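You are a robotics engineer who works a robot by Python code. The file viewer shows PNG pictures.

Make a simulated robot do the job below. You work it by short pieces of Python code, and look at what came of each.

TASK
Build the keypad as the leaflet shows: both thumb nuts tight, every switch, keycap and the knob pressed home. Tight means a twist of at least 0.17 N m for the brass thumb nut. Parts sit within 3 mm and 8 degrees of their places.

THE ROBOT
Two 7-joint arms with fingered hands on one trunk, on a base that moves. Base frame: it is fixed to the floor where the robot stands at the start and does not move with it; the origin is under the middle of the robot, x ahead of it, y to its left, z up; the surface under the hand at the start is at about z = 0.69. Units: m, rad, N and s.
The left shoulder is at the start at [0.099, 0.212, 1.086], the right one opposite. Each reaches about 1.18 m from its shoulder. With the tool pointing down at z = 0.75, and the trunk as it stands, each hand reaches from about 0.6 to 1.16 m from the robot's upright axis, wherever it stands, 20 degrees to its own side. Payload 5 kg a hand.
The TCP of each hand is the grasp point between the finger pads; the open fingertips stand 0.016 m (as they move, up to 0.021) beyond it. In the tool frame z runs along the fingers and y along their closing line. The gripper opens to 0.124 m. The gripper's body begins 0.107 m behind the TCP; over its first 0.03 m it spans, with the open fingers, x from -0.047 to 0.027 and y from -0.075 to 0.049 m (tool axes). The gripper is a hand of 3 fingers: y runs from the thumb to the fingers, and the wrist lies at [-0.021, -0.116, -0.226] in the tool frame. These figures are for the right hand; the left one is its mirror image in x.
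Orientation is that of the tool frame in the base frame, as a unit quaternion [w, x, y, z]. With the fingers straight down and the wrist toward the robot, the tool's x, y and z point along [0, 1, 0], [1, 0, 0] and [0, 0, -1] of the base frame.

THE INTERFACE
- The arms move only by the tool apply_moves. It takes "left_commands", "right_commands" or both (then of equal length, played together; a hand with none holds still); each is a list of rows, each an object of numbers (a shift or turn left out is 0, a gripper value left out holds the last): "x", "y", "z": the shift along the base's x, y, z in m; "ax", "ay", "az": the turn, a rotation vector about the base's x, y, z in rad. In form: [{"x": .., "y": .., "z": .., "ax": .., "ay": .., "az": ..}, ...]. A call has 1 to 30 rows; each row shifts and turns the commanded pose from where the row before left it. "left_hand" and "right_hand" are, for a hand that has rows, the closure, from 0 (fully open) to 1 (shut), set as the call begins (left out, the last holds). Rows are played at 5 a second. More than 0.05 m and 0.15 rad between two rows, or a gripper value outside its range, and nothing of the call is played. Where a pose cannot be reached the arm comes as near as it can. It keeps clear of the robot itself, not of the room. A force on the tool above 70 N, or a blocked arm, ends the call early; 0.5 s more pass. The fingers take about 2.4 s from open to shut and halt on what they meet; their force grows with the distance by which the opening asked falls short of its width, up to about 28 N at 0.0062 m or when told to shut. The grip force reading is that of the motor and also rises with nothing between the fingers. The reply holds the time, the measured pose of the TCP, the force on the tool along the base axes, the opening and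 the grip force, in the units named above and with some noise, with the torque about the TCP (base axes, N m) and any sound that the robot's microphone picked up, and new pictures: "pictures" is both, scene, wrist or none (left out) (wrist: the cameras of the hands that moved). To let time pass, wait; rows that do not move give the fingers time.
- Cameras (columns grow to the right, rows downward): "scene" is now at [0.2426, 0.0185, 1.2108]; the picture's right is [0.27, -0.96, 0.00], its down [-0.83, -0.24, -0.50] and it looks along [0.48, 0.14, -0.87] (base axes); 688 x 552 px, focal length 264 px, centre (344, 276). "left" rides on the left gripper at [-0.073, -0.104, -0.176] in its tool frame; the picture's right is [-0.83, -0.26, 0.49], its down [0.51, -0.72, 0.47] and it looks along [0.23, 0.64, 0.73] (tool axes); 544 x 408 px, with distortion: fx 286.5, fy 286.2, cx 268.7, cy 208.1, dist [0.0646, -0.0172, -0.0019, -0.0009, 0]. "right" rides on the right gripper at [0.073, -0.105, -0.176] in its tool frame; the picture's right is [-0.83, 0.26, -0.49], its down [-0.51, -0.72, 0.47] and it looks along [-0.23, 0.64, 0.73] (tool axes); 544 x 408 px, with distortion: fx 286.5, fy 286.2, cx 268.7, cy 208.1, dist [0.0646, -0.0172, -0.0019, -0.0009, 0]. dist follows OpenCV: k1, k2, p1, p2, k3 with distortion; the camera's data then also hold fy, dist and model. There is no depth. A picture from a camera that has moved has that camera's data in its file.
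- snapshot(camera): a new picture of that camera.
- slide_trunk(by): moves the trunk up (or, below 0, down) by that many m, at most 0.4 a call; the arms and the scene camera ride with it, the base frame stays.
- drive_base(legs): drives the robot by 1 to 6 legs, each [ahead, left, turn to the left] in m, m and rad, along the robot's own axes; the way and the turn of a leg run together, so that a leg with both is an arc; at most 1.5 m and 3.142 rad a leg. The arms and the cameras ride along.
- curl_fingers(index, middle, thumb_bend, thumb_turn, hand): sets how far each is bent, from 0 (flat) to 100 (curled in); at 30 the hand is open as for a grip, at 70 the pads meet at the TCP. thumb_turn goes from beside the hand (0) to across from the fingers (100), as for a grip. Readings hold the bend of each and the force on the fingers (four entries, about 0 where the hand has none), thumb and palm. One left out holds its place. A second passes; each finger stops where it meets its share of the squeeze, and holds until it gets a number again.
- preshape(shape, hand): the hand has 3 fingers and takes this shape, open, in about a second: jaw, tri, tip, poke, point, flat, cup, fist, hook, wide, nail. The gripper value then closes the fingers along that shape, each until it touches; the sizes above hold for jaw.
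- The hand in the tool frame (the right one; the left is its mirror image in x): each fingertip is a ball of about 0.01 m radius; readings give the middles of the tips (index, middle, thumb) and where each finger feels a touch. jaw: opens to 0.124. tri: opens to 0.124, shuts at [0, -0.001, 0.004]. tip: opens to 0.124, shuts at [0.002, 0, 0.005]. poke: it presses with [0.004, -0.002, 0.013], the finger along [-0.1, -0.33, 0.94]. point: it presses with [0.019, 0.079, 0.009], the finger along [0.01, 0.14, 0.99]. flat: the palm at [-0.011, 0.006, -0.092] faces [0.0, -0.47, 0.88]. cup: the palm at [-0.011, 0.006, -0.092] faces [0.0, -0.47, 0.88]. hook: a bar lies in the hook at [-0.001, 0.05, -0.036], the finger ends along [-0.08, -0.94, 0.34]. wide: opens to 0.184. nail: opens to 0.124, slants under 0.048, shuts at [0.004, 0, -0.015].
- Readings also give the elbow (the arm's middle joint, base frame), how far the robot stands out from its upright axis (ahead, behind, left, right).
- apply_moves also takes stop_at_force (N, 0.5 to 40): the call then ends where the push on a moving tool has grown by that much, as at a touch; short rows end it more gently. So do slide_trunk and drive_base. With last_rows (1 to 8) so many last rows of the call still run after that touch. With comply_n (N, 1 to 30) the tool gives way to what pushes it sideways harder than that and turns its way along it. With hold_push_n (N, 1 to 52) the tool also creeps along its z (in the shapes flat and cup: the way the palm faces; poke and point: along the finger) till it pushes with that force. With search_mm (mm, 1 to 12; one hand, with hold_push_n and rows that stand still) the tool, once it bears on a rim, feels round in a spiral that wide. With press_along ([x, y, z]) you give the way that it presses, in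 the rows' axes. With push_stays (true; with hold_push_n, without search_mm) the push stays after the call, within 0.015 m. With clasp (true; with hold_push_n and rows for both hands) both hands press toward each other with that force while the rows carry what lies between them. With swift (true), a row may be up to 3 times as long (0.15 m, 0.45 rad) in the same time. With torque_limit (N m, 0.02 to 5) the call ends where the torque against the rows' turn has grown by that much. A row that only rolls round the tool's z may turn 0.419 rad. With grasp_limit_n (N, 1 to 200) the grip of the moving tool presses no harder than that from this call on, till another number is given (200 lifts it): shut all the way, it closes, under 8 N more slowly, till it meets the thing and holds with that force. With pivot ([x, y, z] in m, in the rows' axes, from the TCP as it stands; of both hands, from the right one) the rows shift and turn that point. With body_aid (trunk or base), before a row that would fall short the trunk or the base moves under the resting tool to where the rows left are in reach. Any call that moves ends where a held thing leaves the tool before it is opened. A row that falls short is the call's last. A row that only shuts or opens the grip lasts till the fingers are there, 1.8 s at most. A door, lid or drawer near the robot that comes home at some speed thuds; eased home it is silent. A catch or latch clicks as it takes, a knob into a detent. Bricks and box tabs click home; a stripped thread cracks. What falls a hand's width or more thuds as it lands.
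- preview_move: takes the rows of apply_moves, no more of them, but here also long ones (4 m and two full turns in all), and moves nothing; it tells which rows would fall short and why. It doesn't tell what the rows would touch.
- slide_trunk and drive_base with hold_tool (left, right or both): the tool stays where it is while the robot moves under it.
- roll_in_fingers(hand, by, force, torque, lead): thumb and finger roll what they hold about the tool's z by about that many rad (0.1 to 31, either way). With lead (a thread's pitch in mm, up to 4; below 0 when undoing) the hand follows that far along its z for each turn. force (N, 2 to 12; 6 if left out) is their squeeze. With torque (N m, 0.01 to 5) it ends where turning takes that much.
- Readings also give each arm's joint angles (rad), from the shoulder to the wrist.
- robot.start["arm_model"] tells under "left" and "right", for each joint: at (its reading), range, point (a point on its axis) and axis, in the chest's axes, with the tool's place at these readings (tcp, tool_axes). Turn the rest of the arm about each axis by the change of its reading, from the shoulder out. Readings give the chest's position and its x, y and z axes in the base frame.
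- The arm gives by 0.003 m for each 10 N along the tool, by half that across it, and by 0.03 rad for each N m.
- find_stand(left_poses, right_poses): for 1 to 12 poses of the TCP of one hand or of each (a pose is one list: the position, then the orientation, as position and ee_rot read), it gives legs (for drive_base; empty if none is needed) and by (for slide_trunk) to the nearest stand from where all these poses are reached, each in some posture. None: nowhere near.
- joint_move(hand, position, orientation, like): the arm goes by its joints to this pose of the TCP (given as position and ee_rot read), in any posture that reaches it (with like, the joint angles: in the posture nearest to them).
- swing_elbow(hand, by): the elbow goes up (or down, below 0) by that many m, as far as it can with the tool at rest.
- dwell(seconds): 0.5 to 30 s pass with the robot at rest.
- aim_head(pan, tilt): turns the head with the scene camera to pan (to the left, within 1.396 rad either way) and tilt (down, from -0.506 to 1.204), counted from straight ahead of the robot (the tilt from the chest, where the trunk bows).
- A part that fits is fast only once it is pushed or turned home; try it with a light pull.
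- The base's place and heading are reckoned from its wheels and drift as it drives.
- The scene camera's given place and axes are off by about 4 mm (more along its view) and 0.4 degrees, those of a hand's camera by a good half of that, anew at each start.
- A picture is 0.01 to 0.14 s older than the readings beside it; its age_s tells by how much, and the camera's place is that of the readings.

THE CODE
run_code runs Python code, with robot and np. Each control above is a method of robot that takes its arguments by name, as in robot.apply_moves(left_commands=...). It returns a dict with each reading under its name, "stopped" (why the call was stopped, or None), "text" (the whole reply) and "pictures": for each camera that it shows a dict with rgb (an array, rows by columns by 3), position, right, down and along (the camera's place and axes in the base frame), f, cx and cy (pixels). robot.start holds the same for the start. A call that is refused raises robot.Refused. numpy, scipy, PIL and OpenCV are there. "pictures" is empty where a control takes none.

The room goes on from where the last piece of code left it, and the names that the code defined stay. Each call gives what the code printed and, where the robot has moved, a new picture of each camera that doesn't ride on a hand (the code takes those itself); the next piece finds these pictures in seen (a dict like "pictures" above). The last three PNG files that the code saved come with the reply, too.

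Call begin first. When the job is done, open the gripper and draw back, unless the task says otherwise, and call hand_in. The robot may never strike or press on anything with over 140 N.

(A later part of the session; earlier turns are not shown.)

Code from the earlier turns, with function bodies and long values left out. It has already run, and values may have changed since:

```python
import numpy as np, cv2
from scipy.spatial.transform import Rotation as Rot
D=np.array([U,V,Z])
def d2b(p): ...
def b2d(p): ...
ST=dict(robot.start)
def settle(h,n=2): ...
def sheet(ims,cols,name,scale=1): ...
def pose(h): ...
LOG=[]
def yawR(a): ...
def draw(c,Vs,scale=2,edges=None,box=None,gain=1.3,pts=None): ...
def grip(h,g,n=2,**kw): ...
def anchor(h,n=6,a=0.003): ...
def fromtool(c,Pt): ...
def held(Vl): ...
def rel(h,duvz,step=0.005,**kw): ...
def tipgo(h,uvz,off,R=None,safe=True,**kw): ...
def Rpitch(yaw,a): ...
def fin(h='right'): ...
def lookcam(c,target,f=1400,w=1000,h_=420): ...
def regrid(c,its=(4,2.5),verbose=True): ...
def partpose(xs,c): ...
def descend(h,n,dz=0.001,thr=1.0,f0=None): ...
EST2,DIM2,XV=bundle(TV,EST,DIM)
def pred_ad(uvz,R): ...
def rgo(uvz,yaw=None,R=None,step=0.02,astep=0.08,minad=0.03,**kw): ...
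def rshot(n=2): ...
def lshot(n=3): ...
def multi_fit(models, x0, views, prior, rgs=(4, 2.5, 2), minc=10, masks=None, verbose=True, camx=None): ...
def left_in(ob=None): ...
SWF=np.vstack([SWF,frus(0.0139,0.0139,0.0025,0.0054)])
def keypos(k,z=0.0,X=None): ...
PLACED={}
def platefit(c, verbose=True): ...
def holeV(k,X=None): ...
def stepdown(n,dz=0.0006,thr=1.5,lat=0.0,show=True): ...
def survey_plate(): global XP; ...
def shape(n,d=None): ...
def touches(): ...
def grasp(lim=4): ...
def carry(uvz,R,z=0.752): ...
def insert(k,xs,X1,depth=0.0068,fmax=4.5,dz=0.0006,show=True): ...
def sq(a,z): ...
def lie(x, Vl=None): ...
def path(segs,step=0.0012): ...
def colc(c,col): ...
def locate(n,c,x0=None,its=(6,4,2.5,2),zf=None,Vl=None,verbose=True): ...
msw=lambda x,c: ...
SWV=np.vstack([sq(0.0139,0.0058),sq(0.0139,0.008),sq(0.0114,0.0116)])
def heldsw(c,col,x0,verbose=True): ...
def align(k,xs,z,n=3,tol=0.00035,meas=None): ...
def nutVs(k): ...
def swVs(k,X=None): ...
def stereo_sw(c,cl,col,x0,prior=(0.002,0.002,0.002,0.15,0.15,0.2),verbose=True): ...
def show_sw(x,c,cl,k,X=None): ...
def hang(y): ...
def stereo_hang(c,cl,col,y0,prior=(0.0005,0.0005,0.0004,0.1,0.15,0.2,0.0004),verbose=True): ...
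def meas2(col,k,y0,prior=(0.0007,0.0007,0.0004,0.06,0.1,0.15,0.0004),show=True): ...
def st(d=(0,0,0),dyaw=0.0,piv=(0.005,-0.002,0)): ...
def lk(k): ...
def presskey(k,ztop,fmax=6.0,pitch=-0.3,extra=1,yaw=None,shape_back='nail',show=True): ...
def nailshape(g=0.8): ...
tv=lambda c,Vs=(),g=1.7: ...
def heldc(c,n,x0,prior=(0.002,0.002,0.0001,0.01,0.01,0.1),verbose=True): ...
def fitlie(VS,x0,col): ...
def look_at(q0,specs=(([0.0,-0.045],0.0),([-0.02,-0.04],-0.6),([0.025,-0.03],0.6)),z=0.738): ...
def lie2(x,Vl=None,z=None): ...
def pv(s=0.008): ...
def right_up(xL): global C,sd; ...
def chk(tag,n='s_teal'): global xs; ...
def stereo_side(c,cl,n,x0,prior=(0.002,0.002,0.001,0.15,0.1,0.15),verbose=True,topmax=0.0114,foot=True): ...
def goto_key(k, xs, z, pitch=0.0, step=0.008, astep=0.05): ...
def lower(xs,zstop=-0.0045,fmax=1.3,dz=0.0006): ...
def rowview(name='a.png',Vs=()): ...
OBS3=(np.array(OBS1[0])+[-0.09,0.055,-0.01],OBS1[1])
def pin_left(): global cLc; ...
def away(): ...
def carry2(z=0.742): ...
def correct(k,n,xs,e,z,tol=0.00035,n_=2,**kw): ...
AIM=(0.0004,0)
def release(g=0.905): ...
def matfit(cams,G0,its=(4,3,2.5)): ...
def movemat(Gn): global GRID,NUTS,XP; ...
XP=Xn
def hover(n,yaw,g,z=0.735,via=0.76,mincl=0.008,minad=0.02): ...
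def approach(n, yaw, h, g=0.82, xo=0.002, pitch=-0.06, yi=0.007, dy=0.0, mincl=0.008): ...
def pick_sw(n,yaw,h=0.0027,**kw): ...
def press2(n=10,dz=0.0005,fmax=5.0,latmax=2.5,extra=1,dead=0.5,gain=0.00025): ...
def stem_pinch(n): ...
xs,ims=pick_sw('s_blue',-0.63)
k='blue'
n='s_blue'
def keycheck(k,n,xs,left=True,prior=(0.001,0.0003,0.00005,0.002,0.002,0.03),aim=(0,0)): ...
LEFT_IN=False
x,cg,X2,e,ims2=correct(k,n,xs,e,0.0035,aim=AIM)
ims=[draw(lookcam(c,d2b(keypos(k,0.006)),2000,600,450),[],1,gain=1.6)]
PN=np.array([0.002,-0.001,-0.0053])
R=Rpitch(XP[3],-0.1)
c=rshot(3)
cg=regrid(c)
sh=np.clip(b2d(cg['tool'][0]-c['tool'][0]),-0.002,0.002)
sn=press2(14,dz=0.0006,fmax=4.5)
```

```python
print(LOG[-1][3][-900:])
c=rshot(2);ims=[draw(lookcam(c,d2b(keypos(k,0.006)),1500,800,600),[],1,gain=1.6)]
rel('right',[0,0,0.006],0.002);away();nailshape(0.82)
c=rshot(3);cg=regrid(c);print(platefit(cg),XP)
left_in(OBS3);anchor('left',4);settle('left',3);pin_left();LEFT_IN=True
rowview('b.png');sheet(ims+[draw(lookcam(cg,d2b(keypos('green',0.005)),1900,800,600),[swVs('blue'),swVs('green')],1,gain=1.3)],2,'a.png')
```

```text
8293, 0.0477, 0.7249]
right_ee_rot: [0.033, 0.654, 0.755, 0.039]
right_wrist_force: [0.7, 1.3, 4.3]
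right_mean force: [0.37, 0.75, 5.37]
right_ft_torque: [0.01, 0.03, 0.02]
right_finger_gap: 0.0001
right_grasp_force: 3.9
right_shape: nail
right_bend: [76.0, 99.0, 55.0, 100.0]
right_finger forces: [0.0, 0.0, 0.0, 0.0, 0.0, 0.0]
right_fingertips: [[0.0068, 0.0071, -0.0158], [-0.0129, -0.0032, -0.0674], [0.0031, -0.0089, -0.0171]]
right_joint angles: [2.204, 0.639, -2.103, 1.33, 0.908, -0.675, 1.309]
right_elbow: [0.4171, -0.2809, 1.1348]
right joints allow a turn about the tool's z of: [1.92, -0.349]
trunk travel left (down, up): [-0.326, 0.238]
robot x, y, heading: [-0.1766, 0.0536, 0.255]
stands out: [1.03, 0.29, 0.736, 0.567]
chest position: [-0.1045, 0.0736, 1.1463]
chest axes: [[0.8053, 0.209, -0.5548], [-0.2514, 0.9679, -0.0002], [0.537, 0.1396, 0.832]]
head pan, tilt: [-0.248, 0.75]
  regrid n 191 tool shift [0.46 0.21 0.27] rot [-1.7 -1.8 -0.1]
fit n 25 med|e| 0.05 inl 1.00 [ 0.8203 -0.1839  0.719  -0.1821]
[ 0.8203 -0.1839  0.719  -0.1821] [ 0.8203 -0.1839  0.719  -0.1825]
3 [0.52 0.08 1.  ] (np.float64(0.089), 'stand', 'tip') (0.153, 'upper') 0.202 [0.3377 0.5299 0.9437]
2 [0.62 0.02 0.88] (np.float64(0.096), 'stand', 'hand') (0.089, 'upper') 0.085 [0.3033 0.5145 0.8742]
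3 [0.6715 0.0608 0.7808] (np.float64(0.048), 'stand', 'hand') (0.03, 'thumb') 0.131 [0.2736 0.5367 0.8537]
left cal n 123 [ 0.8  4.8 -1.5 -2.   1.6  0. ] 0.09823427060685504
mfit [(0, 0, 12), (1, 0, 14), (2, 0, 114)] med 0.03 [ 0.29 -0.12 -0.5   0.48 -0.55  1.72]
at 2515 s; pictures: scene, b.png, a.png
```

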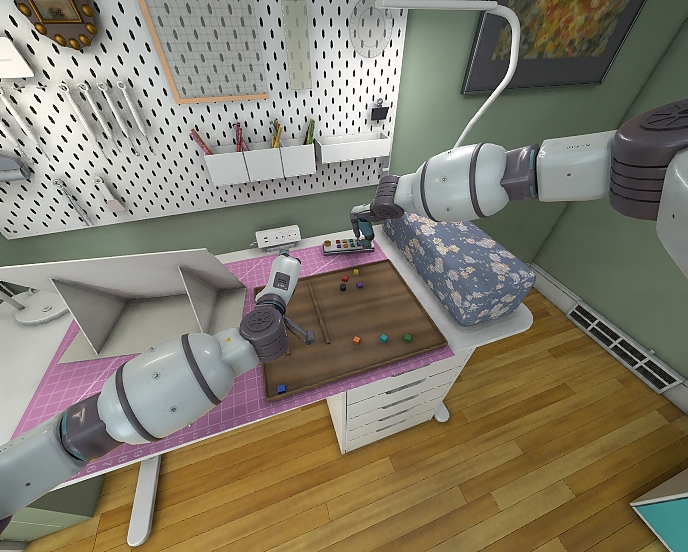

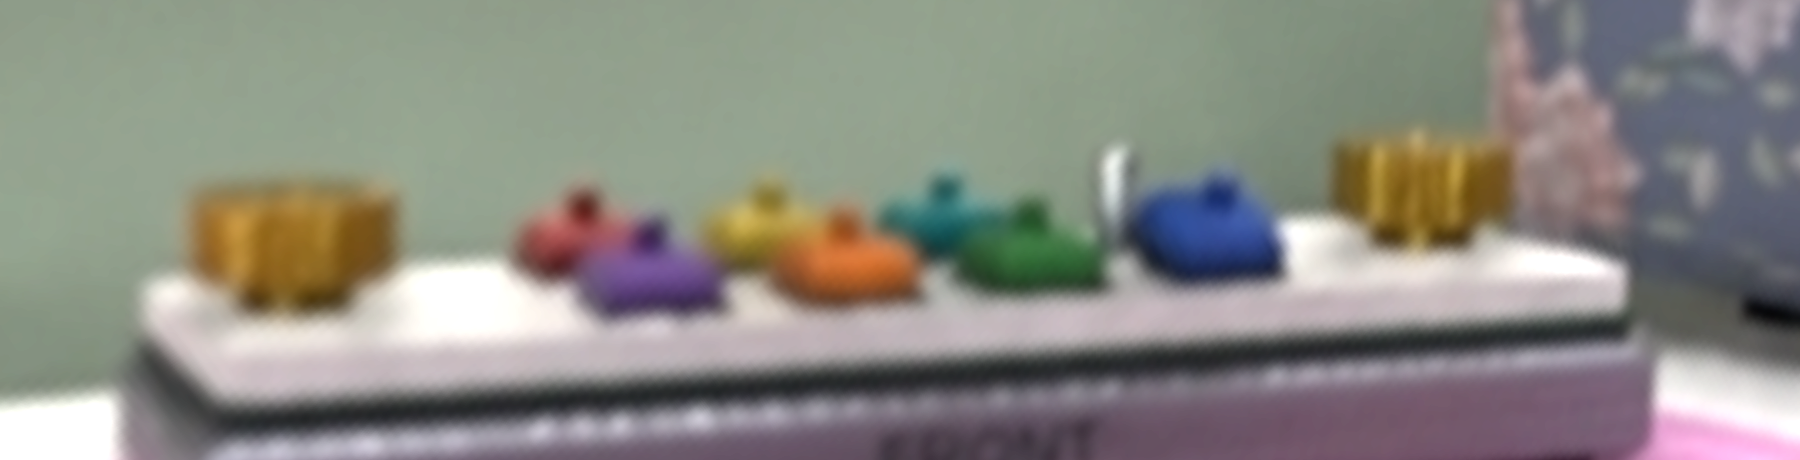

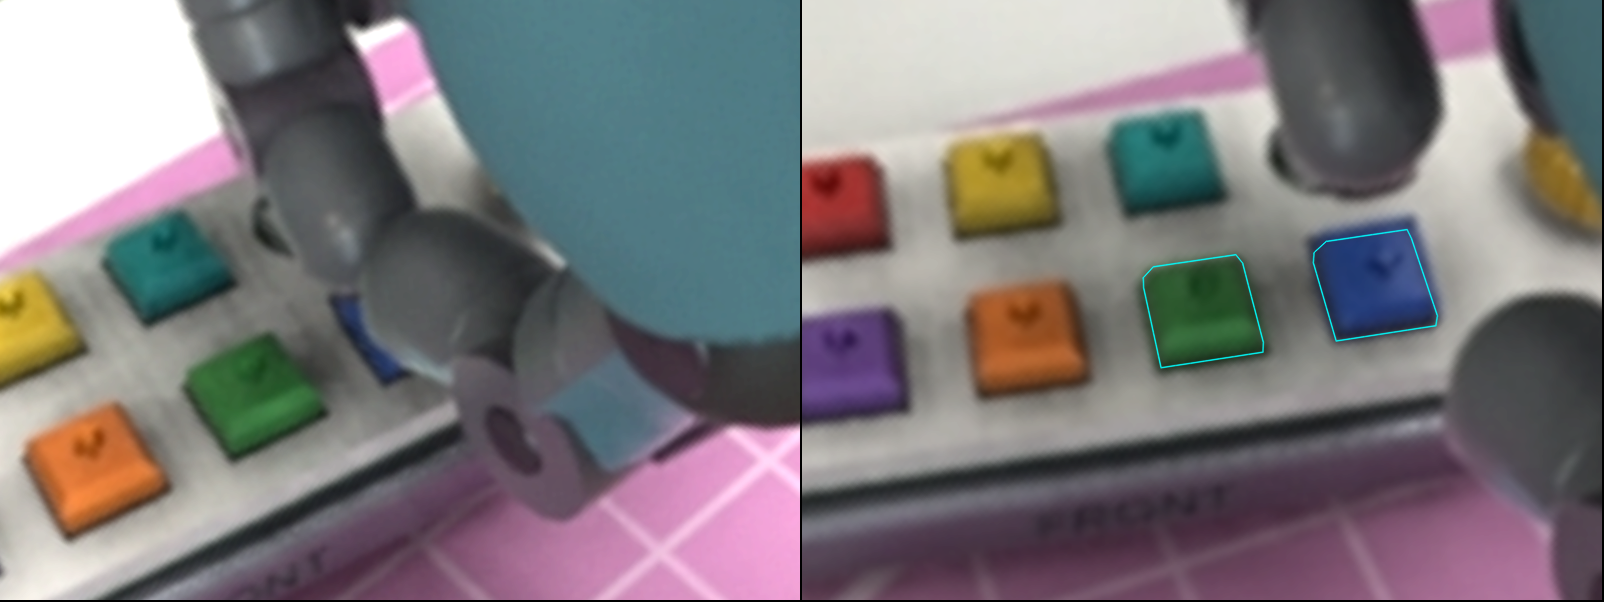

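```python
grip('right',1.0,4,grasp_limit_n=4)
R=Rpitch(XP[3],-0.12);ub=yawR(XP[3])@np.array([1,0,0])
tipgo('right',keypos(k,0.0103+0.022),PN,R=R,step=0.012,astep=0.04,mincl=0.008)
tipgo('right',keypos(k,0.0103+0.005)-0.003*ub,PN,R=R,step=0.004,astep=0.04,mincl=0.008);settle('right',3)
c=rshot(3);cg=regrid(c);sh=np.clip(b2d(cg['tool'][0]-c['tool'][0]),-0.002,0.002)
tipgo('right',keypos(k,0.0103+0.0028)-0.003*ub-sh,PN,R=R,step=0.003,mincl=0.008);settle('right',3)
stepdown(6,0.0005,thr=0.9)
ims=[];lv=lambda:draw(lookcam(lshot(3),d2b(keypos(k,0.006)),5500,380,300),[],1,gain=1.8)
ims.append(lv())
for i in range(5):
    F=st([0.0006,0,-0.0004]);ims.append(lv())
    if 'heard' in LOG[-1][3] or np.linalg.norm(F[:2])>2.5 or F[2]>5: break
sheet(ims,3,'a.png')
```

```text
regrid n 131 tool shift [ 0.35 -0.17  0.09] rot [-1.2  0.9 -3.8]
  z 0.7264 [ 0.1 -0.2  0. ] [0.1 0. ]
  z 0.7259 [-0.   0.1 -0. ] [0. 0.]
  z 0.7255 [-0.2  0.1 -0.2] [0.1 0. ]
  z 0.7250 [ 0.   0.  -0.1] [0. 0.]
  z 0.7244 [ 0.  -0.2  0.6] [0. 0.]
  z 0.7239 [ 0.  -0.2  0.7] [0.  0.1]
  z 0.7235 [0.4 0.1 2.3] [0. 0.]
  z 0.7231 [-0.5 -0.2  2. ] [0. 0.]
  z 0.7227 [-1.2  0.4  3.9] [0.  0.1]
  z 0.7223 [-1.1 -0.3  3.5] [0.1 0. ]
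  z 0.7219 [-2.3  0.   3.7] [0. 0.]
at 2534 s; pictures: scene, a.png
```

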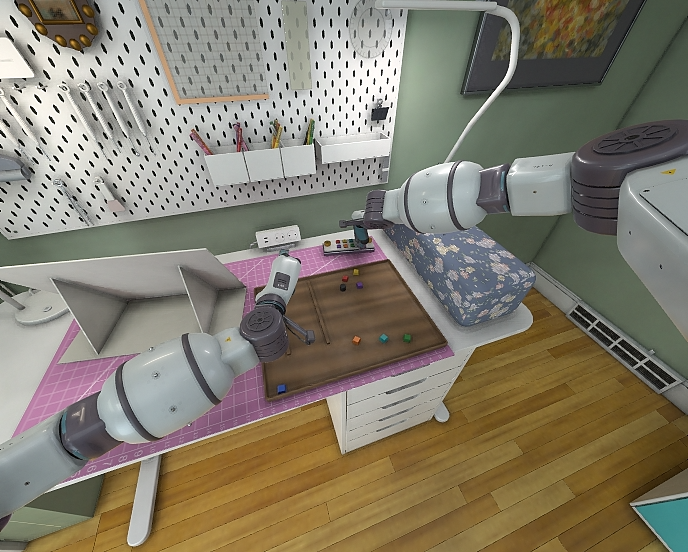

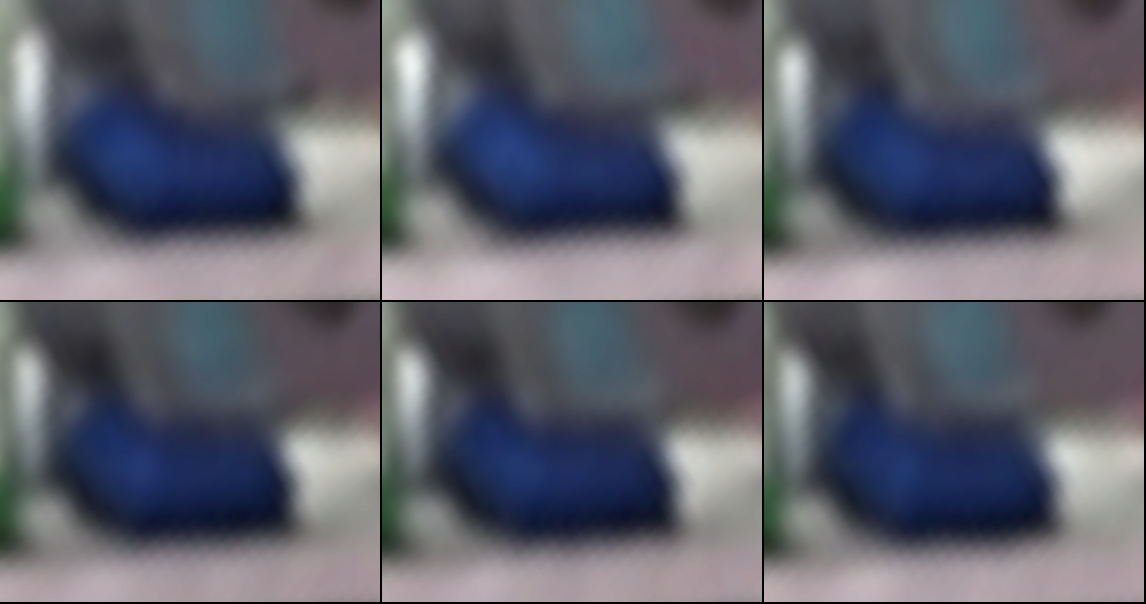

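```python
rel('right',[-0.001,0,0.002],0.001);rel('right',[0,0,0.006],0.002);away();nailshape(0.82)
VS=[]
for uvz,y in (([0.775,-0.262,0.748],-0.25),([0.81,-0.262,0.752],-0.05),([0.80,-0.275,0.748],0.25)):
    try:
        rgo(uvz,y,step=0.015,minad=0.02,mincl=0.01);settle('right',3);VS.append(regrid(rshot(4),verbose=False))
    except RuntimeError as ex: print(ex)
cl=lshot(6)
print(SWV*1000,SWF*1000)
P=d2b(keypos('blue',0.005))
sheet([draw(lookcam(c,P,3000,470,420),[swVs('blue')],1,gain=1.7) for c in VS]+[draw(lookcam(cl,P,8000,470,420),[swVs('blue'),holeV('blue')],1,gain=1.7)],4,'a.png')
```

```text
[[ 6.95  6.95  5.8 ]
 [ 6.95 -6.95  5.8 ]
 [-6.95 -6.95  5.8 ]
 [-6.95  6.95  5.8 ]
 [ 6.95  6.95  8.  ]
 [ 6.95 -6.95  8.  ]
 [-6.95 -6.95  8.  ]
 [-6.95  6.95  8.  ]
 [ 5.7   5.7  11.6 ]
 [ 5.7  -5.7  11.6 ]
 [-5.7  -5.7  11.6 ]
 [-5.7   5.7  11.6 ]] [[ 6.95  6.95  2.5 ]
 [ 6.95 -6.95  2.5 ]
 [-6.95 -6.95  2.5 ]
 [-6.95  6.95  2.5 ]
 [ 6.    6.    0.  ]
 [ 6.   -6.    0.  ]
 [-6.   -6.    0.  ]
 [-6.    6.    0.  ]
 [ 6.95  6.95  5.4 ]
 [ 6.95 -6.95  5.4 ]
 [-6.95 -6.95  5.4 ]
 [-6.95  6.95  5.4 ]
 [ 6.95  6.95  2.5 ]
 [ 6.95 -6.95  2.5 ]
 [-6.95 -6.95  2.5 ]
 [-6.95  6.95  2.5 ]]
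at 2548 s; pictures: scene, a.png
```

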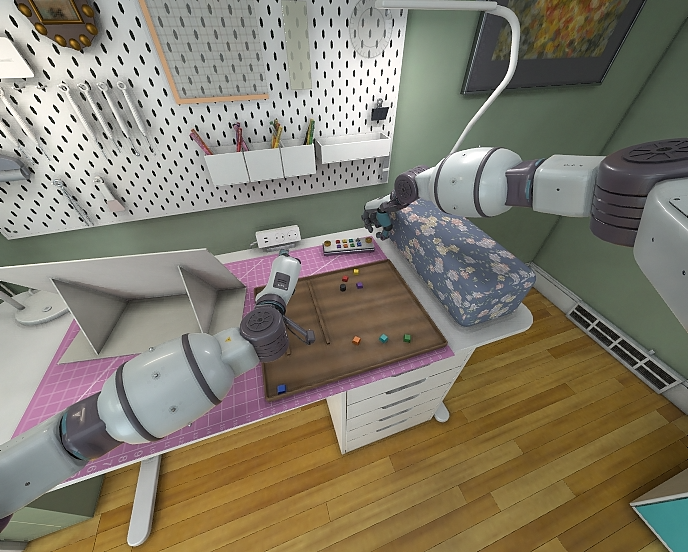

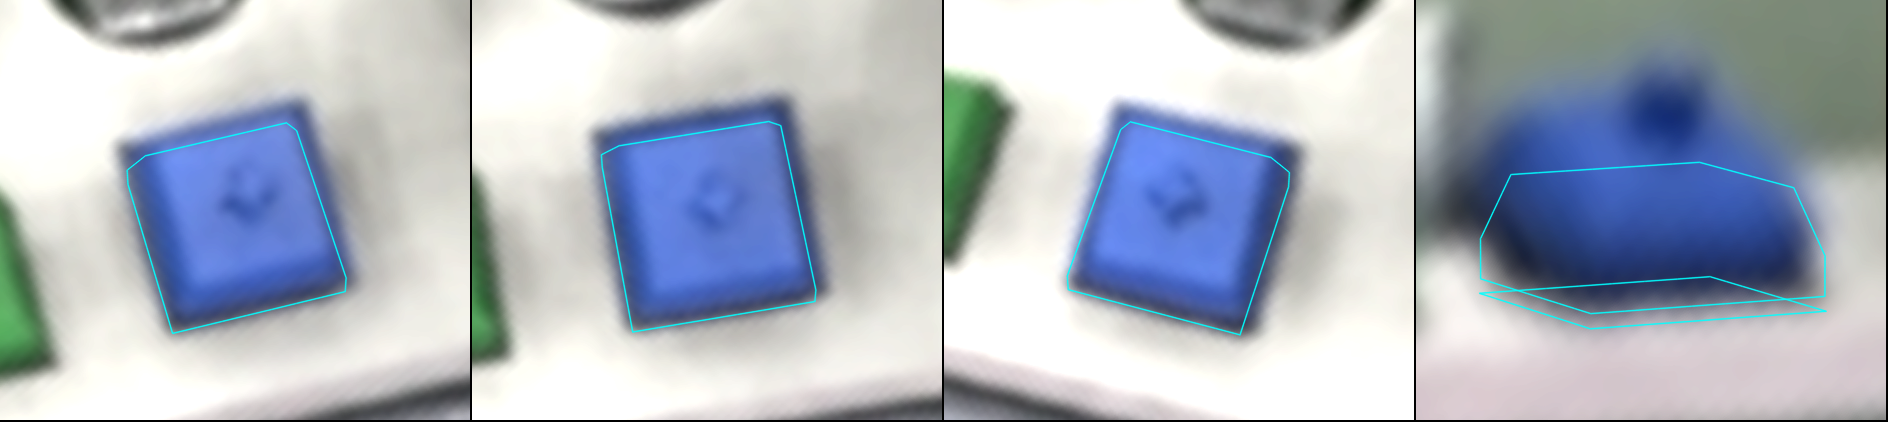

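```python
sq=lambda a,z:[[s*a,t*a,z] for s,t in ((1,1),(1,-1),(-1,-1),(-1,1))]
SWX=np.array(sq(0.0078,0.0)+sq(0.0078,0.0008)+sq(0.0057,0.0066))
def swpose(k,x,Vl=SWX): return d2b(keypos(k,0))+(Rot.from_rotvec(x[3:6]).apply(Vl)+x[:3])@(D.T@yawR(XP[3])).T
res={}
for kk,x0 in (('green',np.zeros(6)),('blue',np.array([0.0005,0,0.002,0,-0.28,0]))):
    def mk(j,i,x):
        if i<3: return lambda c,uv,P:np.ones(len(P),bool)
        return (lambda c,uv,P:(b2d(P)[:,2]>0.7215)&((b2d(P)-keypos(kk,0))[:,1]<0.005)) if kk=='blue' else None
    res[kk]=multi_fit([lambda x:swpose(kk,x)],x0,VS+[cl],[0.002,0.002,0.002,0.2,0.2,0.2],masks=mk,minc=12)
xb=res['blue'];ft=Rot.from_rotvec(xb[3:6]).apply(np.array(sq(0.006,-0.005)+sq(0.00695,-0.0025)+sq(0.0078,0)))+xb[:3];print((ft*1000).round(1))
stem=np.array(sq(0.002,0.0066)+sq(0.002,0.0103))
sheet([draw(lookcam(c,P,3000,470,420),[swpose('blue',xb),swpose('blue',xb,stem)],1,gain=1.7) for c in VS]+[draw(lookcam(cl,P,8000,470,420),[swpose('blue',xb),swpose('blue',xb,stem)],1,gain=1.7)],4,'a.png')
```

```text
mfit [(0, 0, 44), (0, 1, 48), (0, 2, 42)] med 0.08 [ 0.33 -0.07  0.1  16.83 29.78 16.35]
mfit [(0, 0, 48), (0, 1, 51), (0, 2, 47), (0, 3, 12)] med 0.11 [   0.62   -0.3     2.73  -85.59 -445.58   -8.13]
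[[ 8.3  5.3  0.3]
 [ 8.  -6.6  1.3]
 [-2.8 -6.8 -3.9]
 [-2.5  5.2 -4.8]
 [ 8.2  6.5  2.9]
 [ 7.8 -7.4  4. ]
 [-4.8 -7.5 -2. ]
 [-4.4  6.3 -3.1]
 [ 7.9  7.6  5.5]
 [ 7.5 -8.   6.7]
 [-6.6 -8.2 -0. ]
 [-6.2  7.4 -1.3]]
at 2548 s; pictures: a.png
```

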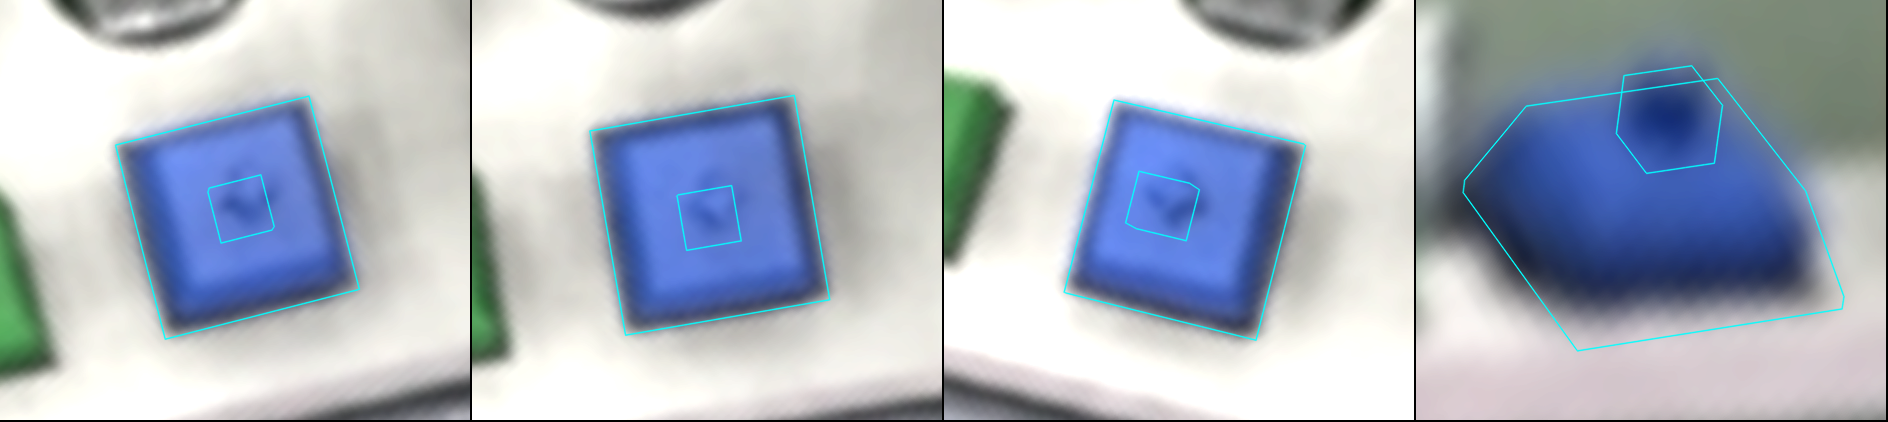

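```python
IN_=np.array([0.002,0.0098,-0.0053]);R=Rpitch(XP[3],-0.2)
kp=lambda k,dx,z,dy=0:keypos(k,z)+yawR(XP[3])@np.array([dx,dy,0])
rgo([0.79,-0.235,0.752],R=R,step=0.012,minad=0.02,mincl=0.008)
tipgo('right',kp(k,0.0115,0.022),IN_,R=R,step=0.008,mincl=0.008);settle('right',3)
c=rshot(3);cg=regrid(c);sh=np.clip(b2d(cg['tool'][0]-c['tool'][0]),-0.002,0.002)
tipgo('right',kp(k,0.0115,0.0125)-sh,IN_,R=R,step=0.004,mincl=0.008)
descend('right',6,0.001,0.3);settle('right',2)
def kv(k,fl=5500,fr=2400,w=310,h_=300,z=0.006,Vs=()):
    P=d2b(keypos(k,z));return [draw(lookcam(lshot(3),P,fl,w,h_),list(Vs),1,gain=1.8),draw(lookcam(regrid(rshot(2),verbose=False),P,fr,w,h_),list(Vs),1,gain=1.7)]
ims=kv(k)
for i in range(4):
    st([-0.0012,0,0]);ims+=kv(k)
sheet(ims[0::2]+ims[1::2],5,'a.png')
```

```text
regrid n 117 tool shift [ 0.54 -0.11  0.06] rot [-1.2 -0.3 -1.7]
change at step 5
[([0.0, 0.0, 0.1], 1.0), ([0.1, 0.0, 0.1], -0.3), ([0.0, 0.0, 0.1], -0.1), ([0.1, 0.1, 0.0], 0.7), ([0.0, 0.0, 0.0], 1.2), ([0.4, 0.0, 0.0], 1.1)]
  z 0.7181 [-0.1 -0.   0.6] [0.1 0. ]
  z 0.7181 [-0.4 -0.  -0.2] [0. 0.]
  z 0.7181 [0.  0.1 0.4] [0. 0.]
  z 0.7182 [-0.1  0.2  0.1] [0. 0.]
at 2562 s; pictures: scene, a.png
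```

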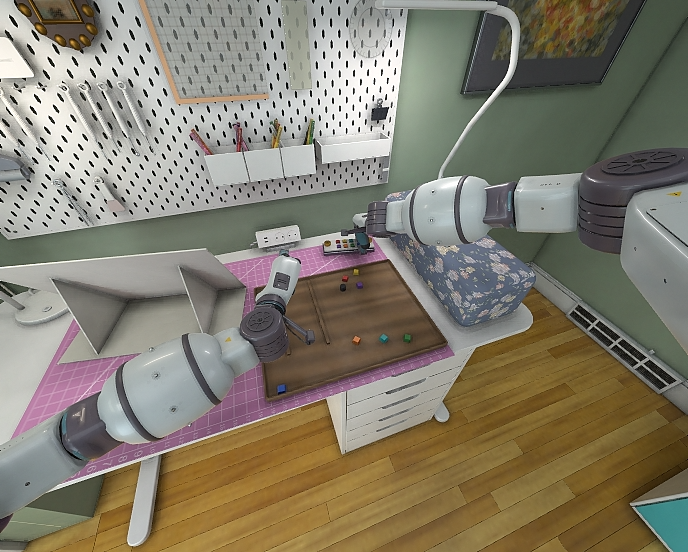

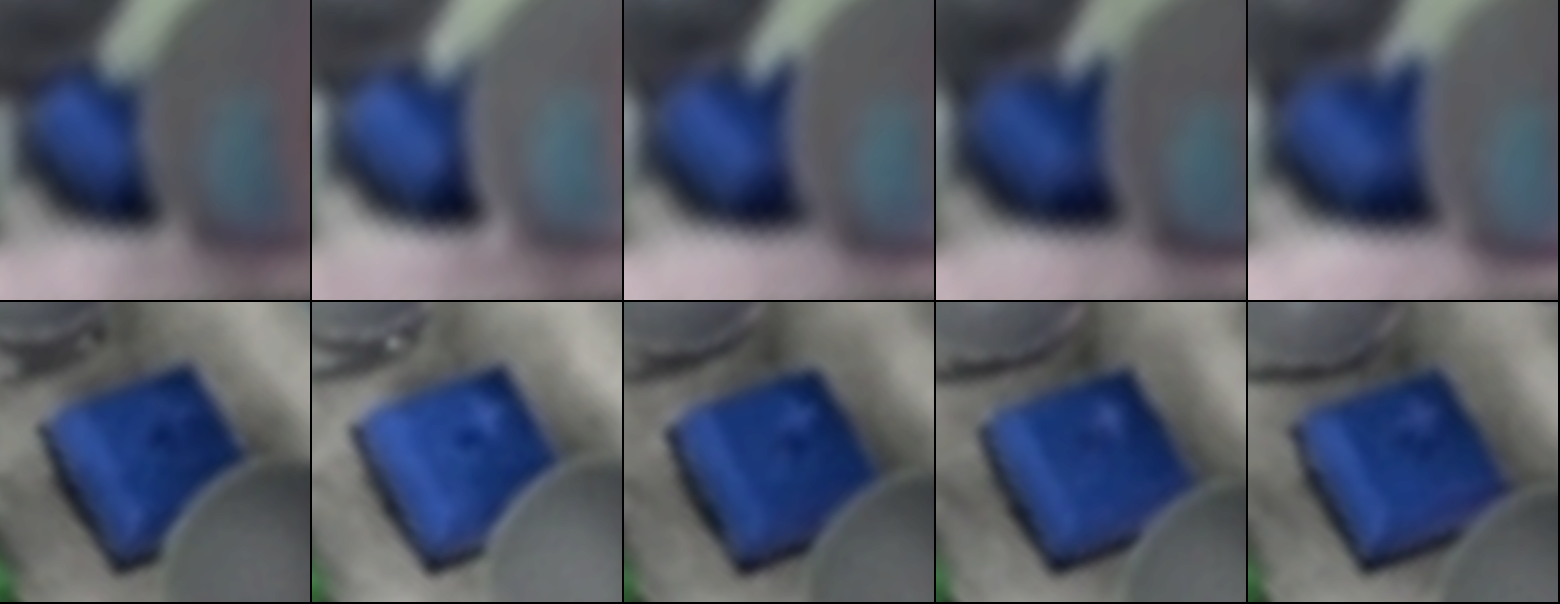

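```python
ims=[]
for i in range(5):
    F=st([-0.0008,0,0]);ims+=kv(k)
    if np.linalg.norm(F[:2])>1.5: break
sheet(ims[0::2]+ims[1::2],len(ims)//2,'a.png')
```

```text
z 0.7181 [-0.2 -0.1 -0.3] [0. 0.]
  z 0.7181 [ 0.1 -0.1  0.2] [0. 0.]
  z 0.7182 [-0.1 -0.1  0.3] [0. 0.]
  z 0.7182 [0.1 0.1 0. ] [0.1 0. ]
  z 0.7181 [ 0.2 -0.2  0.2] [0. 0.]
at 2567 s; pictures: scene, a.png
```

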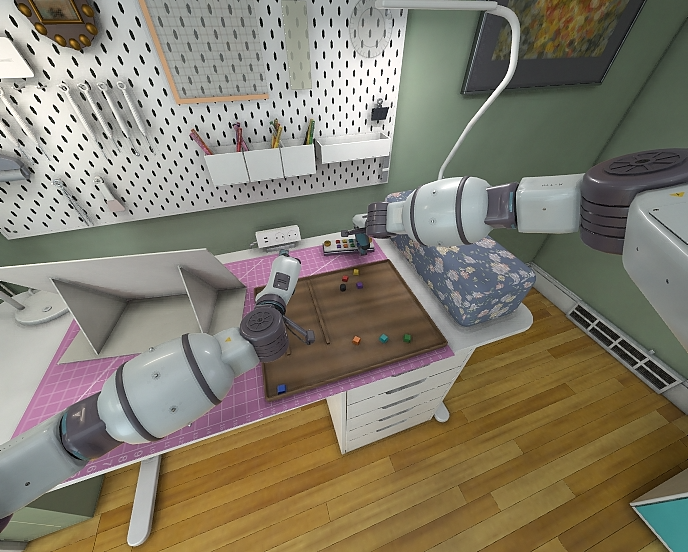

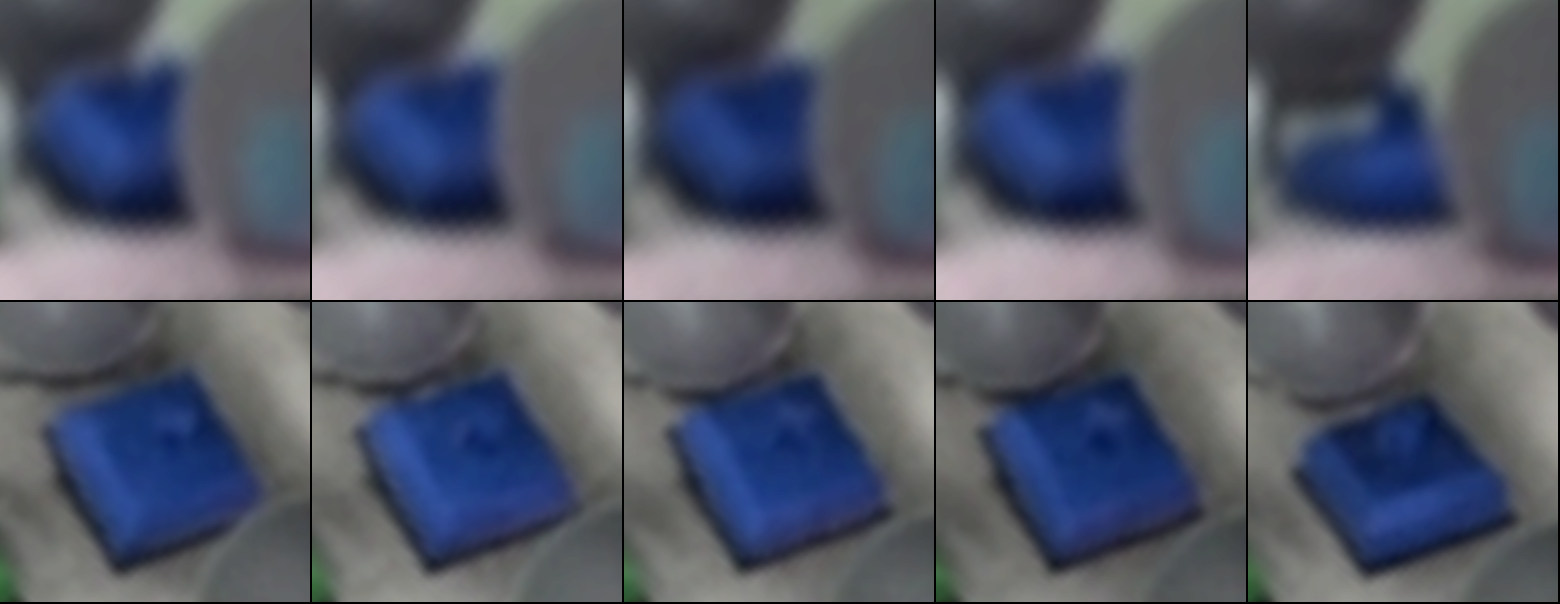

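```python
def pinchpress(k,ztop,fmax=4.5,pitch=-0.12,n=16,dx=0.0,dy=0.0,extra=1,dz=0.0006,pos=None):
    R=Rpitch(XP[3],pitch);p=b2d(pose('right')[0]);at=(lambda z:kp(k,dx,z,dy)) if pos is None else pos
    if p[2]+0.0053<0.719+ztop+0.008: rel('right',[0,0,0.719+ztop+0.008-0.0053-p[2]],0.003)
    grip('right',1.0,4,grasp_limit_n=4)
    tipgo('right',at(ztop+0.006),PN,R=R,step=0.006,astep=0.04,mincl=0.008);settle('right',3)
    c=rshot(3);cg=regrid(c,verbose=False);sh=np.clip(b2d(cg['tool'][0]-c['tool'][0]),-0.002,0.002)
    tipgo('right',at(ztop+0.002)-sh,PN,R=R,step=0.003,mincl=0.008);settle('right',3)
    sn=press2(n,dz=dz,fmax=fmax,extra=extra,gain=0.0004);print('snap',sn);return sn
rel('right',[0.002,0,0.003],0.001)
sn=pinchpress(k,0.0103)
rel('right',[0,0,0.006],0.002);away();nailshape(0.82);rowview()
c=rshot(3);cg=regrid(c);print(platefit(cg),XP)
```

```text
z 0.7248 [-0.3  0.3  0.1] [0. 0. 0.] [[5.9, 7.1, -14.8], [3.0, -9.7, -15.7]]
  z 0.7242 [-0.1 -0.1  0. ] [0. 0. 0.] [[5.9, 7.1, -14.8], [3.0, -9.7, -15.7]]
  z 0.7236 [ 0.3  0.3 -0. ] [0.1 0.  0. ] [[5.9, 7.1, -14.8], [3.0, -9.7, -15.7]]
  z 0.7230 [ 0.  -0.1 -0.1] [0.1 0.  0. ] [[5.9, 7.1, -14.8], [3.0, -9.7, -15.7]]
  z 0.7224 [-0.  -0.1  0.7] [0.  0.1 0. ] [[5.9, 7.1, -14.8], [3.0, -9.7, -15.7]]
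  z 0.7218 [ 0.3 -0.1  2. ] [0.1 0.  0. ] [[5.9, 7.1, -14.8], [3.0, -9.7, -15.7]]
  z 0.7212 [ 0.4 -0.1  2.2] [0.  0.  0.1] [[5.9, 7.1, -14.8], [3.0, -9.7, -15.7]]
  SOUND ['heard: snap']
  z 0.7206 [ 0.7 -0.3  3.3] [6.7 0.  0. ] [[6.6, 6.9, -15.2], [3.0, -9.7, -15.7]]
  z 0.7200 [ 1.  -0.6  3.8] [6.7 0.  0. ] [[6.6, 6.9, -15.2], [3.0, -9.7, -15.7]]
[[0.0051, -0.0008, -0.0111], None, None]
snap True
  regrid n 188 tool shift [0.66 0.2  0.35] rot [ 0.9 -1.7 -2.4]
fit n 24 med|e| 0.05 inl 1.00 [ 0.8202 -0.1839  0.719  -0.1819]
[ 0.8202 -0.1839  0.719  -0.1819] [ 0.8203 -0.1839  0.719  -0.1825]
at 2590 s; pictures: scene, a.png
```

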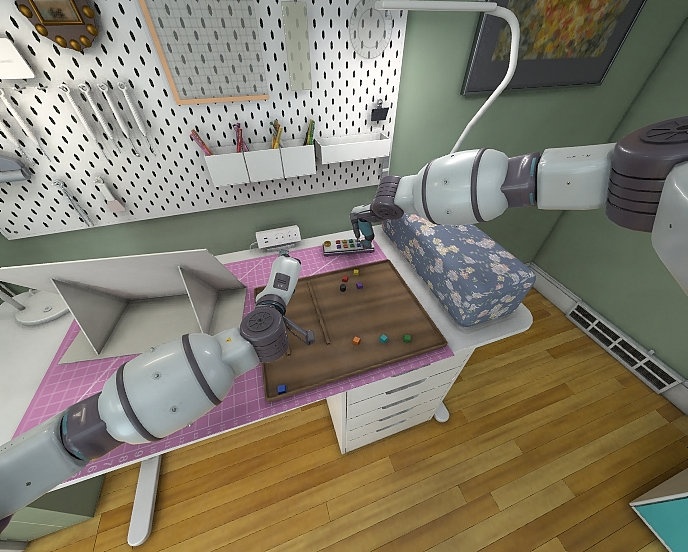

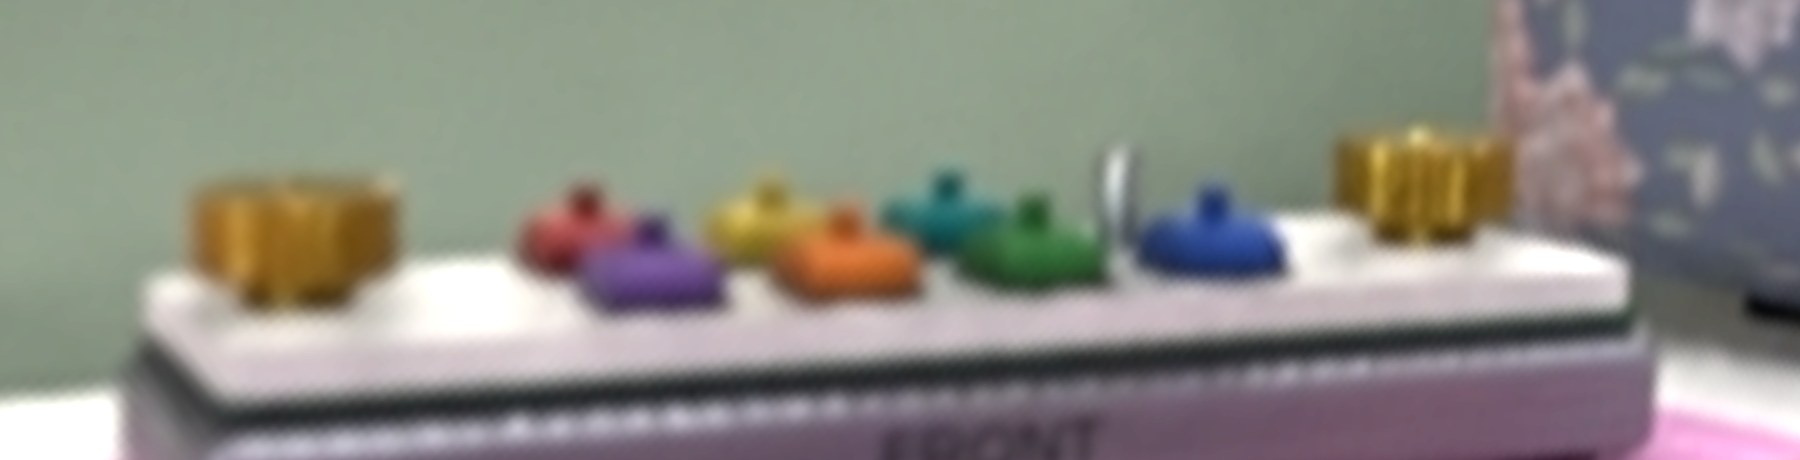

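```python
for n,y in (('k_red',-0.58),('k_red',0.99),('k_yellow',1.15),('k_purple',-0.12)):
    print(n,y,EST2[n],pred_ad([*EST2[n][:2],0.697],Rpitch(y,-0.06)))
n='k_purple'
c0,x,xt,ims=approach(n,-0.12,0.005,xo=0.002,yi=0.008)
grip('right',1.0,10,grasp_limit_n=2);grip('right',1.0,3);fin();print(touches())
c1=rshot(2);ims.append(tv(c1));sheet(ims,4,'a.png')
```

```text
k_red -0.58 [ 0.671  -0.1211 -0.5837] (-0.025, (np.float64(0.12), 'bolster', 'fore'), np.float64(0.0))
k_red 0.99 [ 0.671  -0.1211 -0.5837] (0.084, (np.float64(0.017), 'bolster', 'fore'), np.float64(0.0001))
k_yellow 1.15 [ 0.6895 -0.1648 -0.4244] (0.124, (np.float64(0.001), 'bolster', 'fore'), np.float64(0.0001))
k_purple -0.12 [ 0.6288 -0.154  -0.1197] (0.069, (np.float64(0.063), 'bolster', 'fore'), np.float64(0.0))
[([0.0, 0.0, 0.0], -0.5), ([0.0, 0.0, 0.0], -0.1), ([0.0, 0.0, 0.0], -0.1), ([0.0, 0.1, 0.0], 0.3), ([0.0, 0.0, 0.0], -0.3), ([0.0, 0.0, 0.0], 0.6), ([0.0, 0.0, 0.0], 0.1)]
fit n 27 med|e| 0.07 inl 0.93 [ 0.6259 -0.1546 -0.1201]
foot in tool [  1.65  -1.83  -0.83  59.98  -0.65 -10.26] ff [0.0, 0.0, 0.1, 0.0, 0.0, 0.0] F [-0.44, -0.05, -0.2]
  gap 0.0087 ff [2.5, 0.0, 0.0, 0.0, 2.1, 0.1] tips [[5.8, 12.8, -14.3], [3.1, -17.2, -15.8]] z 0.6981 F [0.9, -0.4, 0.8] grip 1.8 t 2607.3
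[[0.0001, 0.005, -0.0056], None, [-0.0017, -0.0096, -0.0058]]
at 2607 s; pictures: scene, a.png
```

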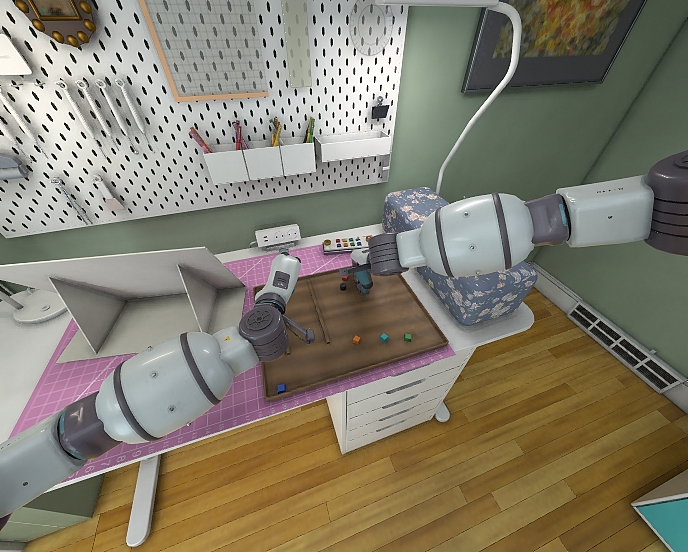

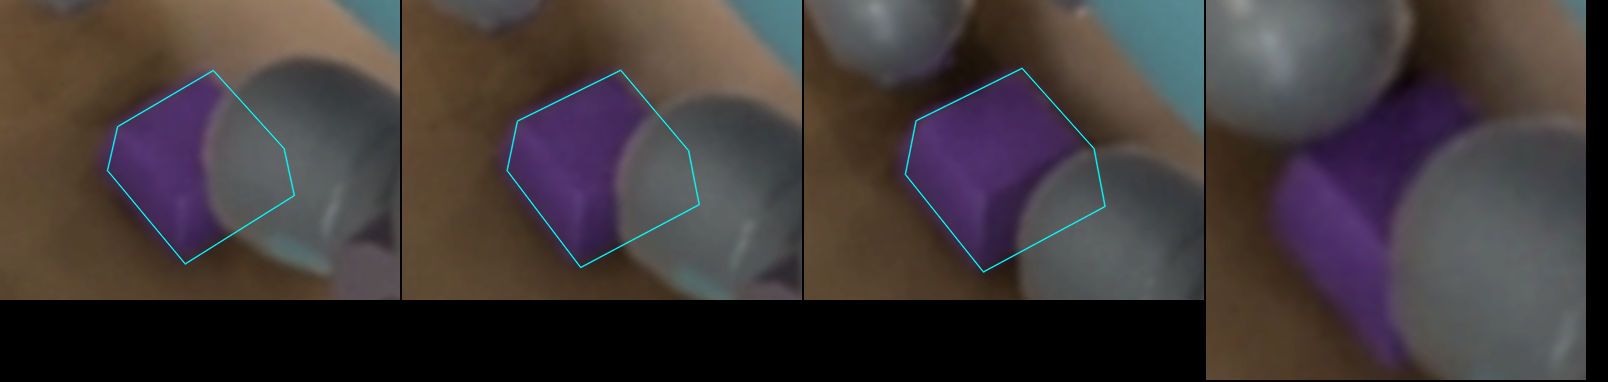

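```python
def hv():
    c=rshot(2);P=fromtool(c,[0.002,-0.002,-0.005]);return [draw(lookcam(lshot(2),P,4000,310,300),[],1,gain=2.2),draw(lookcam(c,P,2000,310,300),[],1,gain=1.9)]
ims=hv();rel('right',[0,0,0.0035],0.0015);settle('right',2)
for i in range(5):
    fin();print(touches());ims+=hv()
    if ST['right_finger forces'][0]<0.5: break
    if i<4: settle('right',28)
sheet(ims[0::2]+ims[1::2],len(ims)//2,'a.png')
```

```text
gap 0.0086 ff [2.0, 0.1, 0.0, 0.1, 1.9, 0.1] tips [[5.8, 12.8, -14.3], [3.1, -17.2, -15.8]] z 0.7009 F [-0.1, -1.3, -0.3] grip 2.1 t 2608.6
[[-0.0002, 0.0053, -0.0062], None, [-0.0024, -0.0098, -0.0065]]
  gap 0.0086 ff [2.0, 0.1, 0.1, 0.1, 1.8, 0.1] tips [[5.8, 12.8, -14.3], [3.1, -17.2, -15.8]] z 0.7009 F [0.2, -0.6, 0.2] grip 2.0 t 2614.3
[[0.0, 0.0059, -0.0056], None, [-0.0016, -0.01, -0.0061]]
  gap 0.0086 ff [1.9, 0.0, 0.1, 0.0, 2.0, 0.1] tips [[5.8, 12.8, -14.3], [3.1, -17.2, -15.8]] z 0.7009 F [0.0, 0.2, 0.2] grip 2.1 t 2620.0
[[0.0004, 0.0062, -0.0064], None, [-0.0022, -0.0102, -0.0058]]
  gap 0.0086 ff [2.1, 0.0, 0.0, 0.1, 1.9, 0.0] tips [[5.8, 12.8, -14.3], [3.1, -17.2, -15.8]] z 0.7009 F [0.5, 0.1, -0.1] grip 1.7 t 2625.7
[[0.0001, 0.0056, -0.0053], None, [-0.0025, -0.0098, -0.0064]]
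  gap 0.0086 ff [1.9, 0.0, 0.0, 0.0, 2.0, 0.1] tips [[5.8, 12.8, -14.3], [3.1, -17.2, -15.8]] z 0.7009 F [-0.4, 0.0, 0.8] grip 2.1 t 2631.4
[[-0.0005, 0.0059, -0.0059], None, [-0.002, -0.0103, -0.0062]]
at 2631 s; pictures: scene, a.png
```

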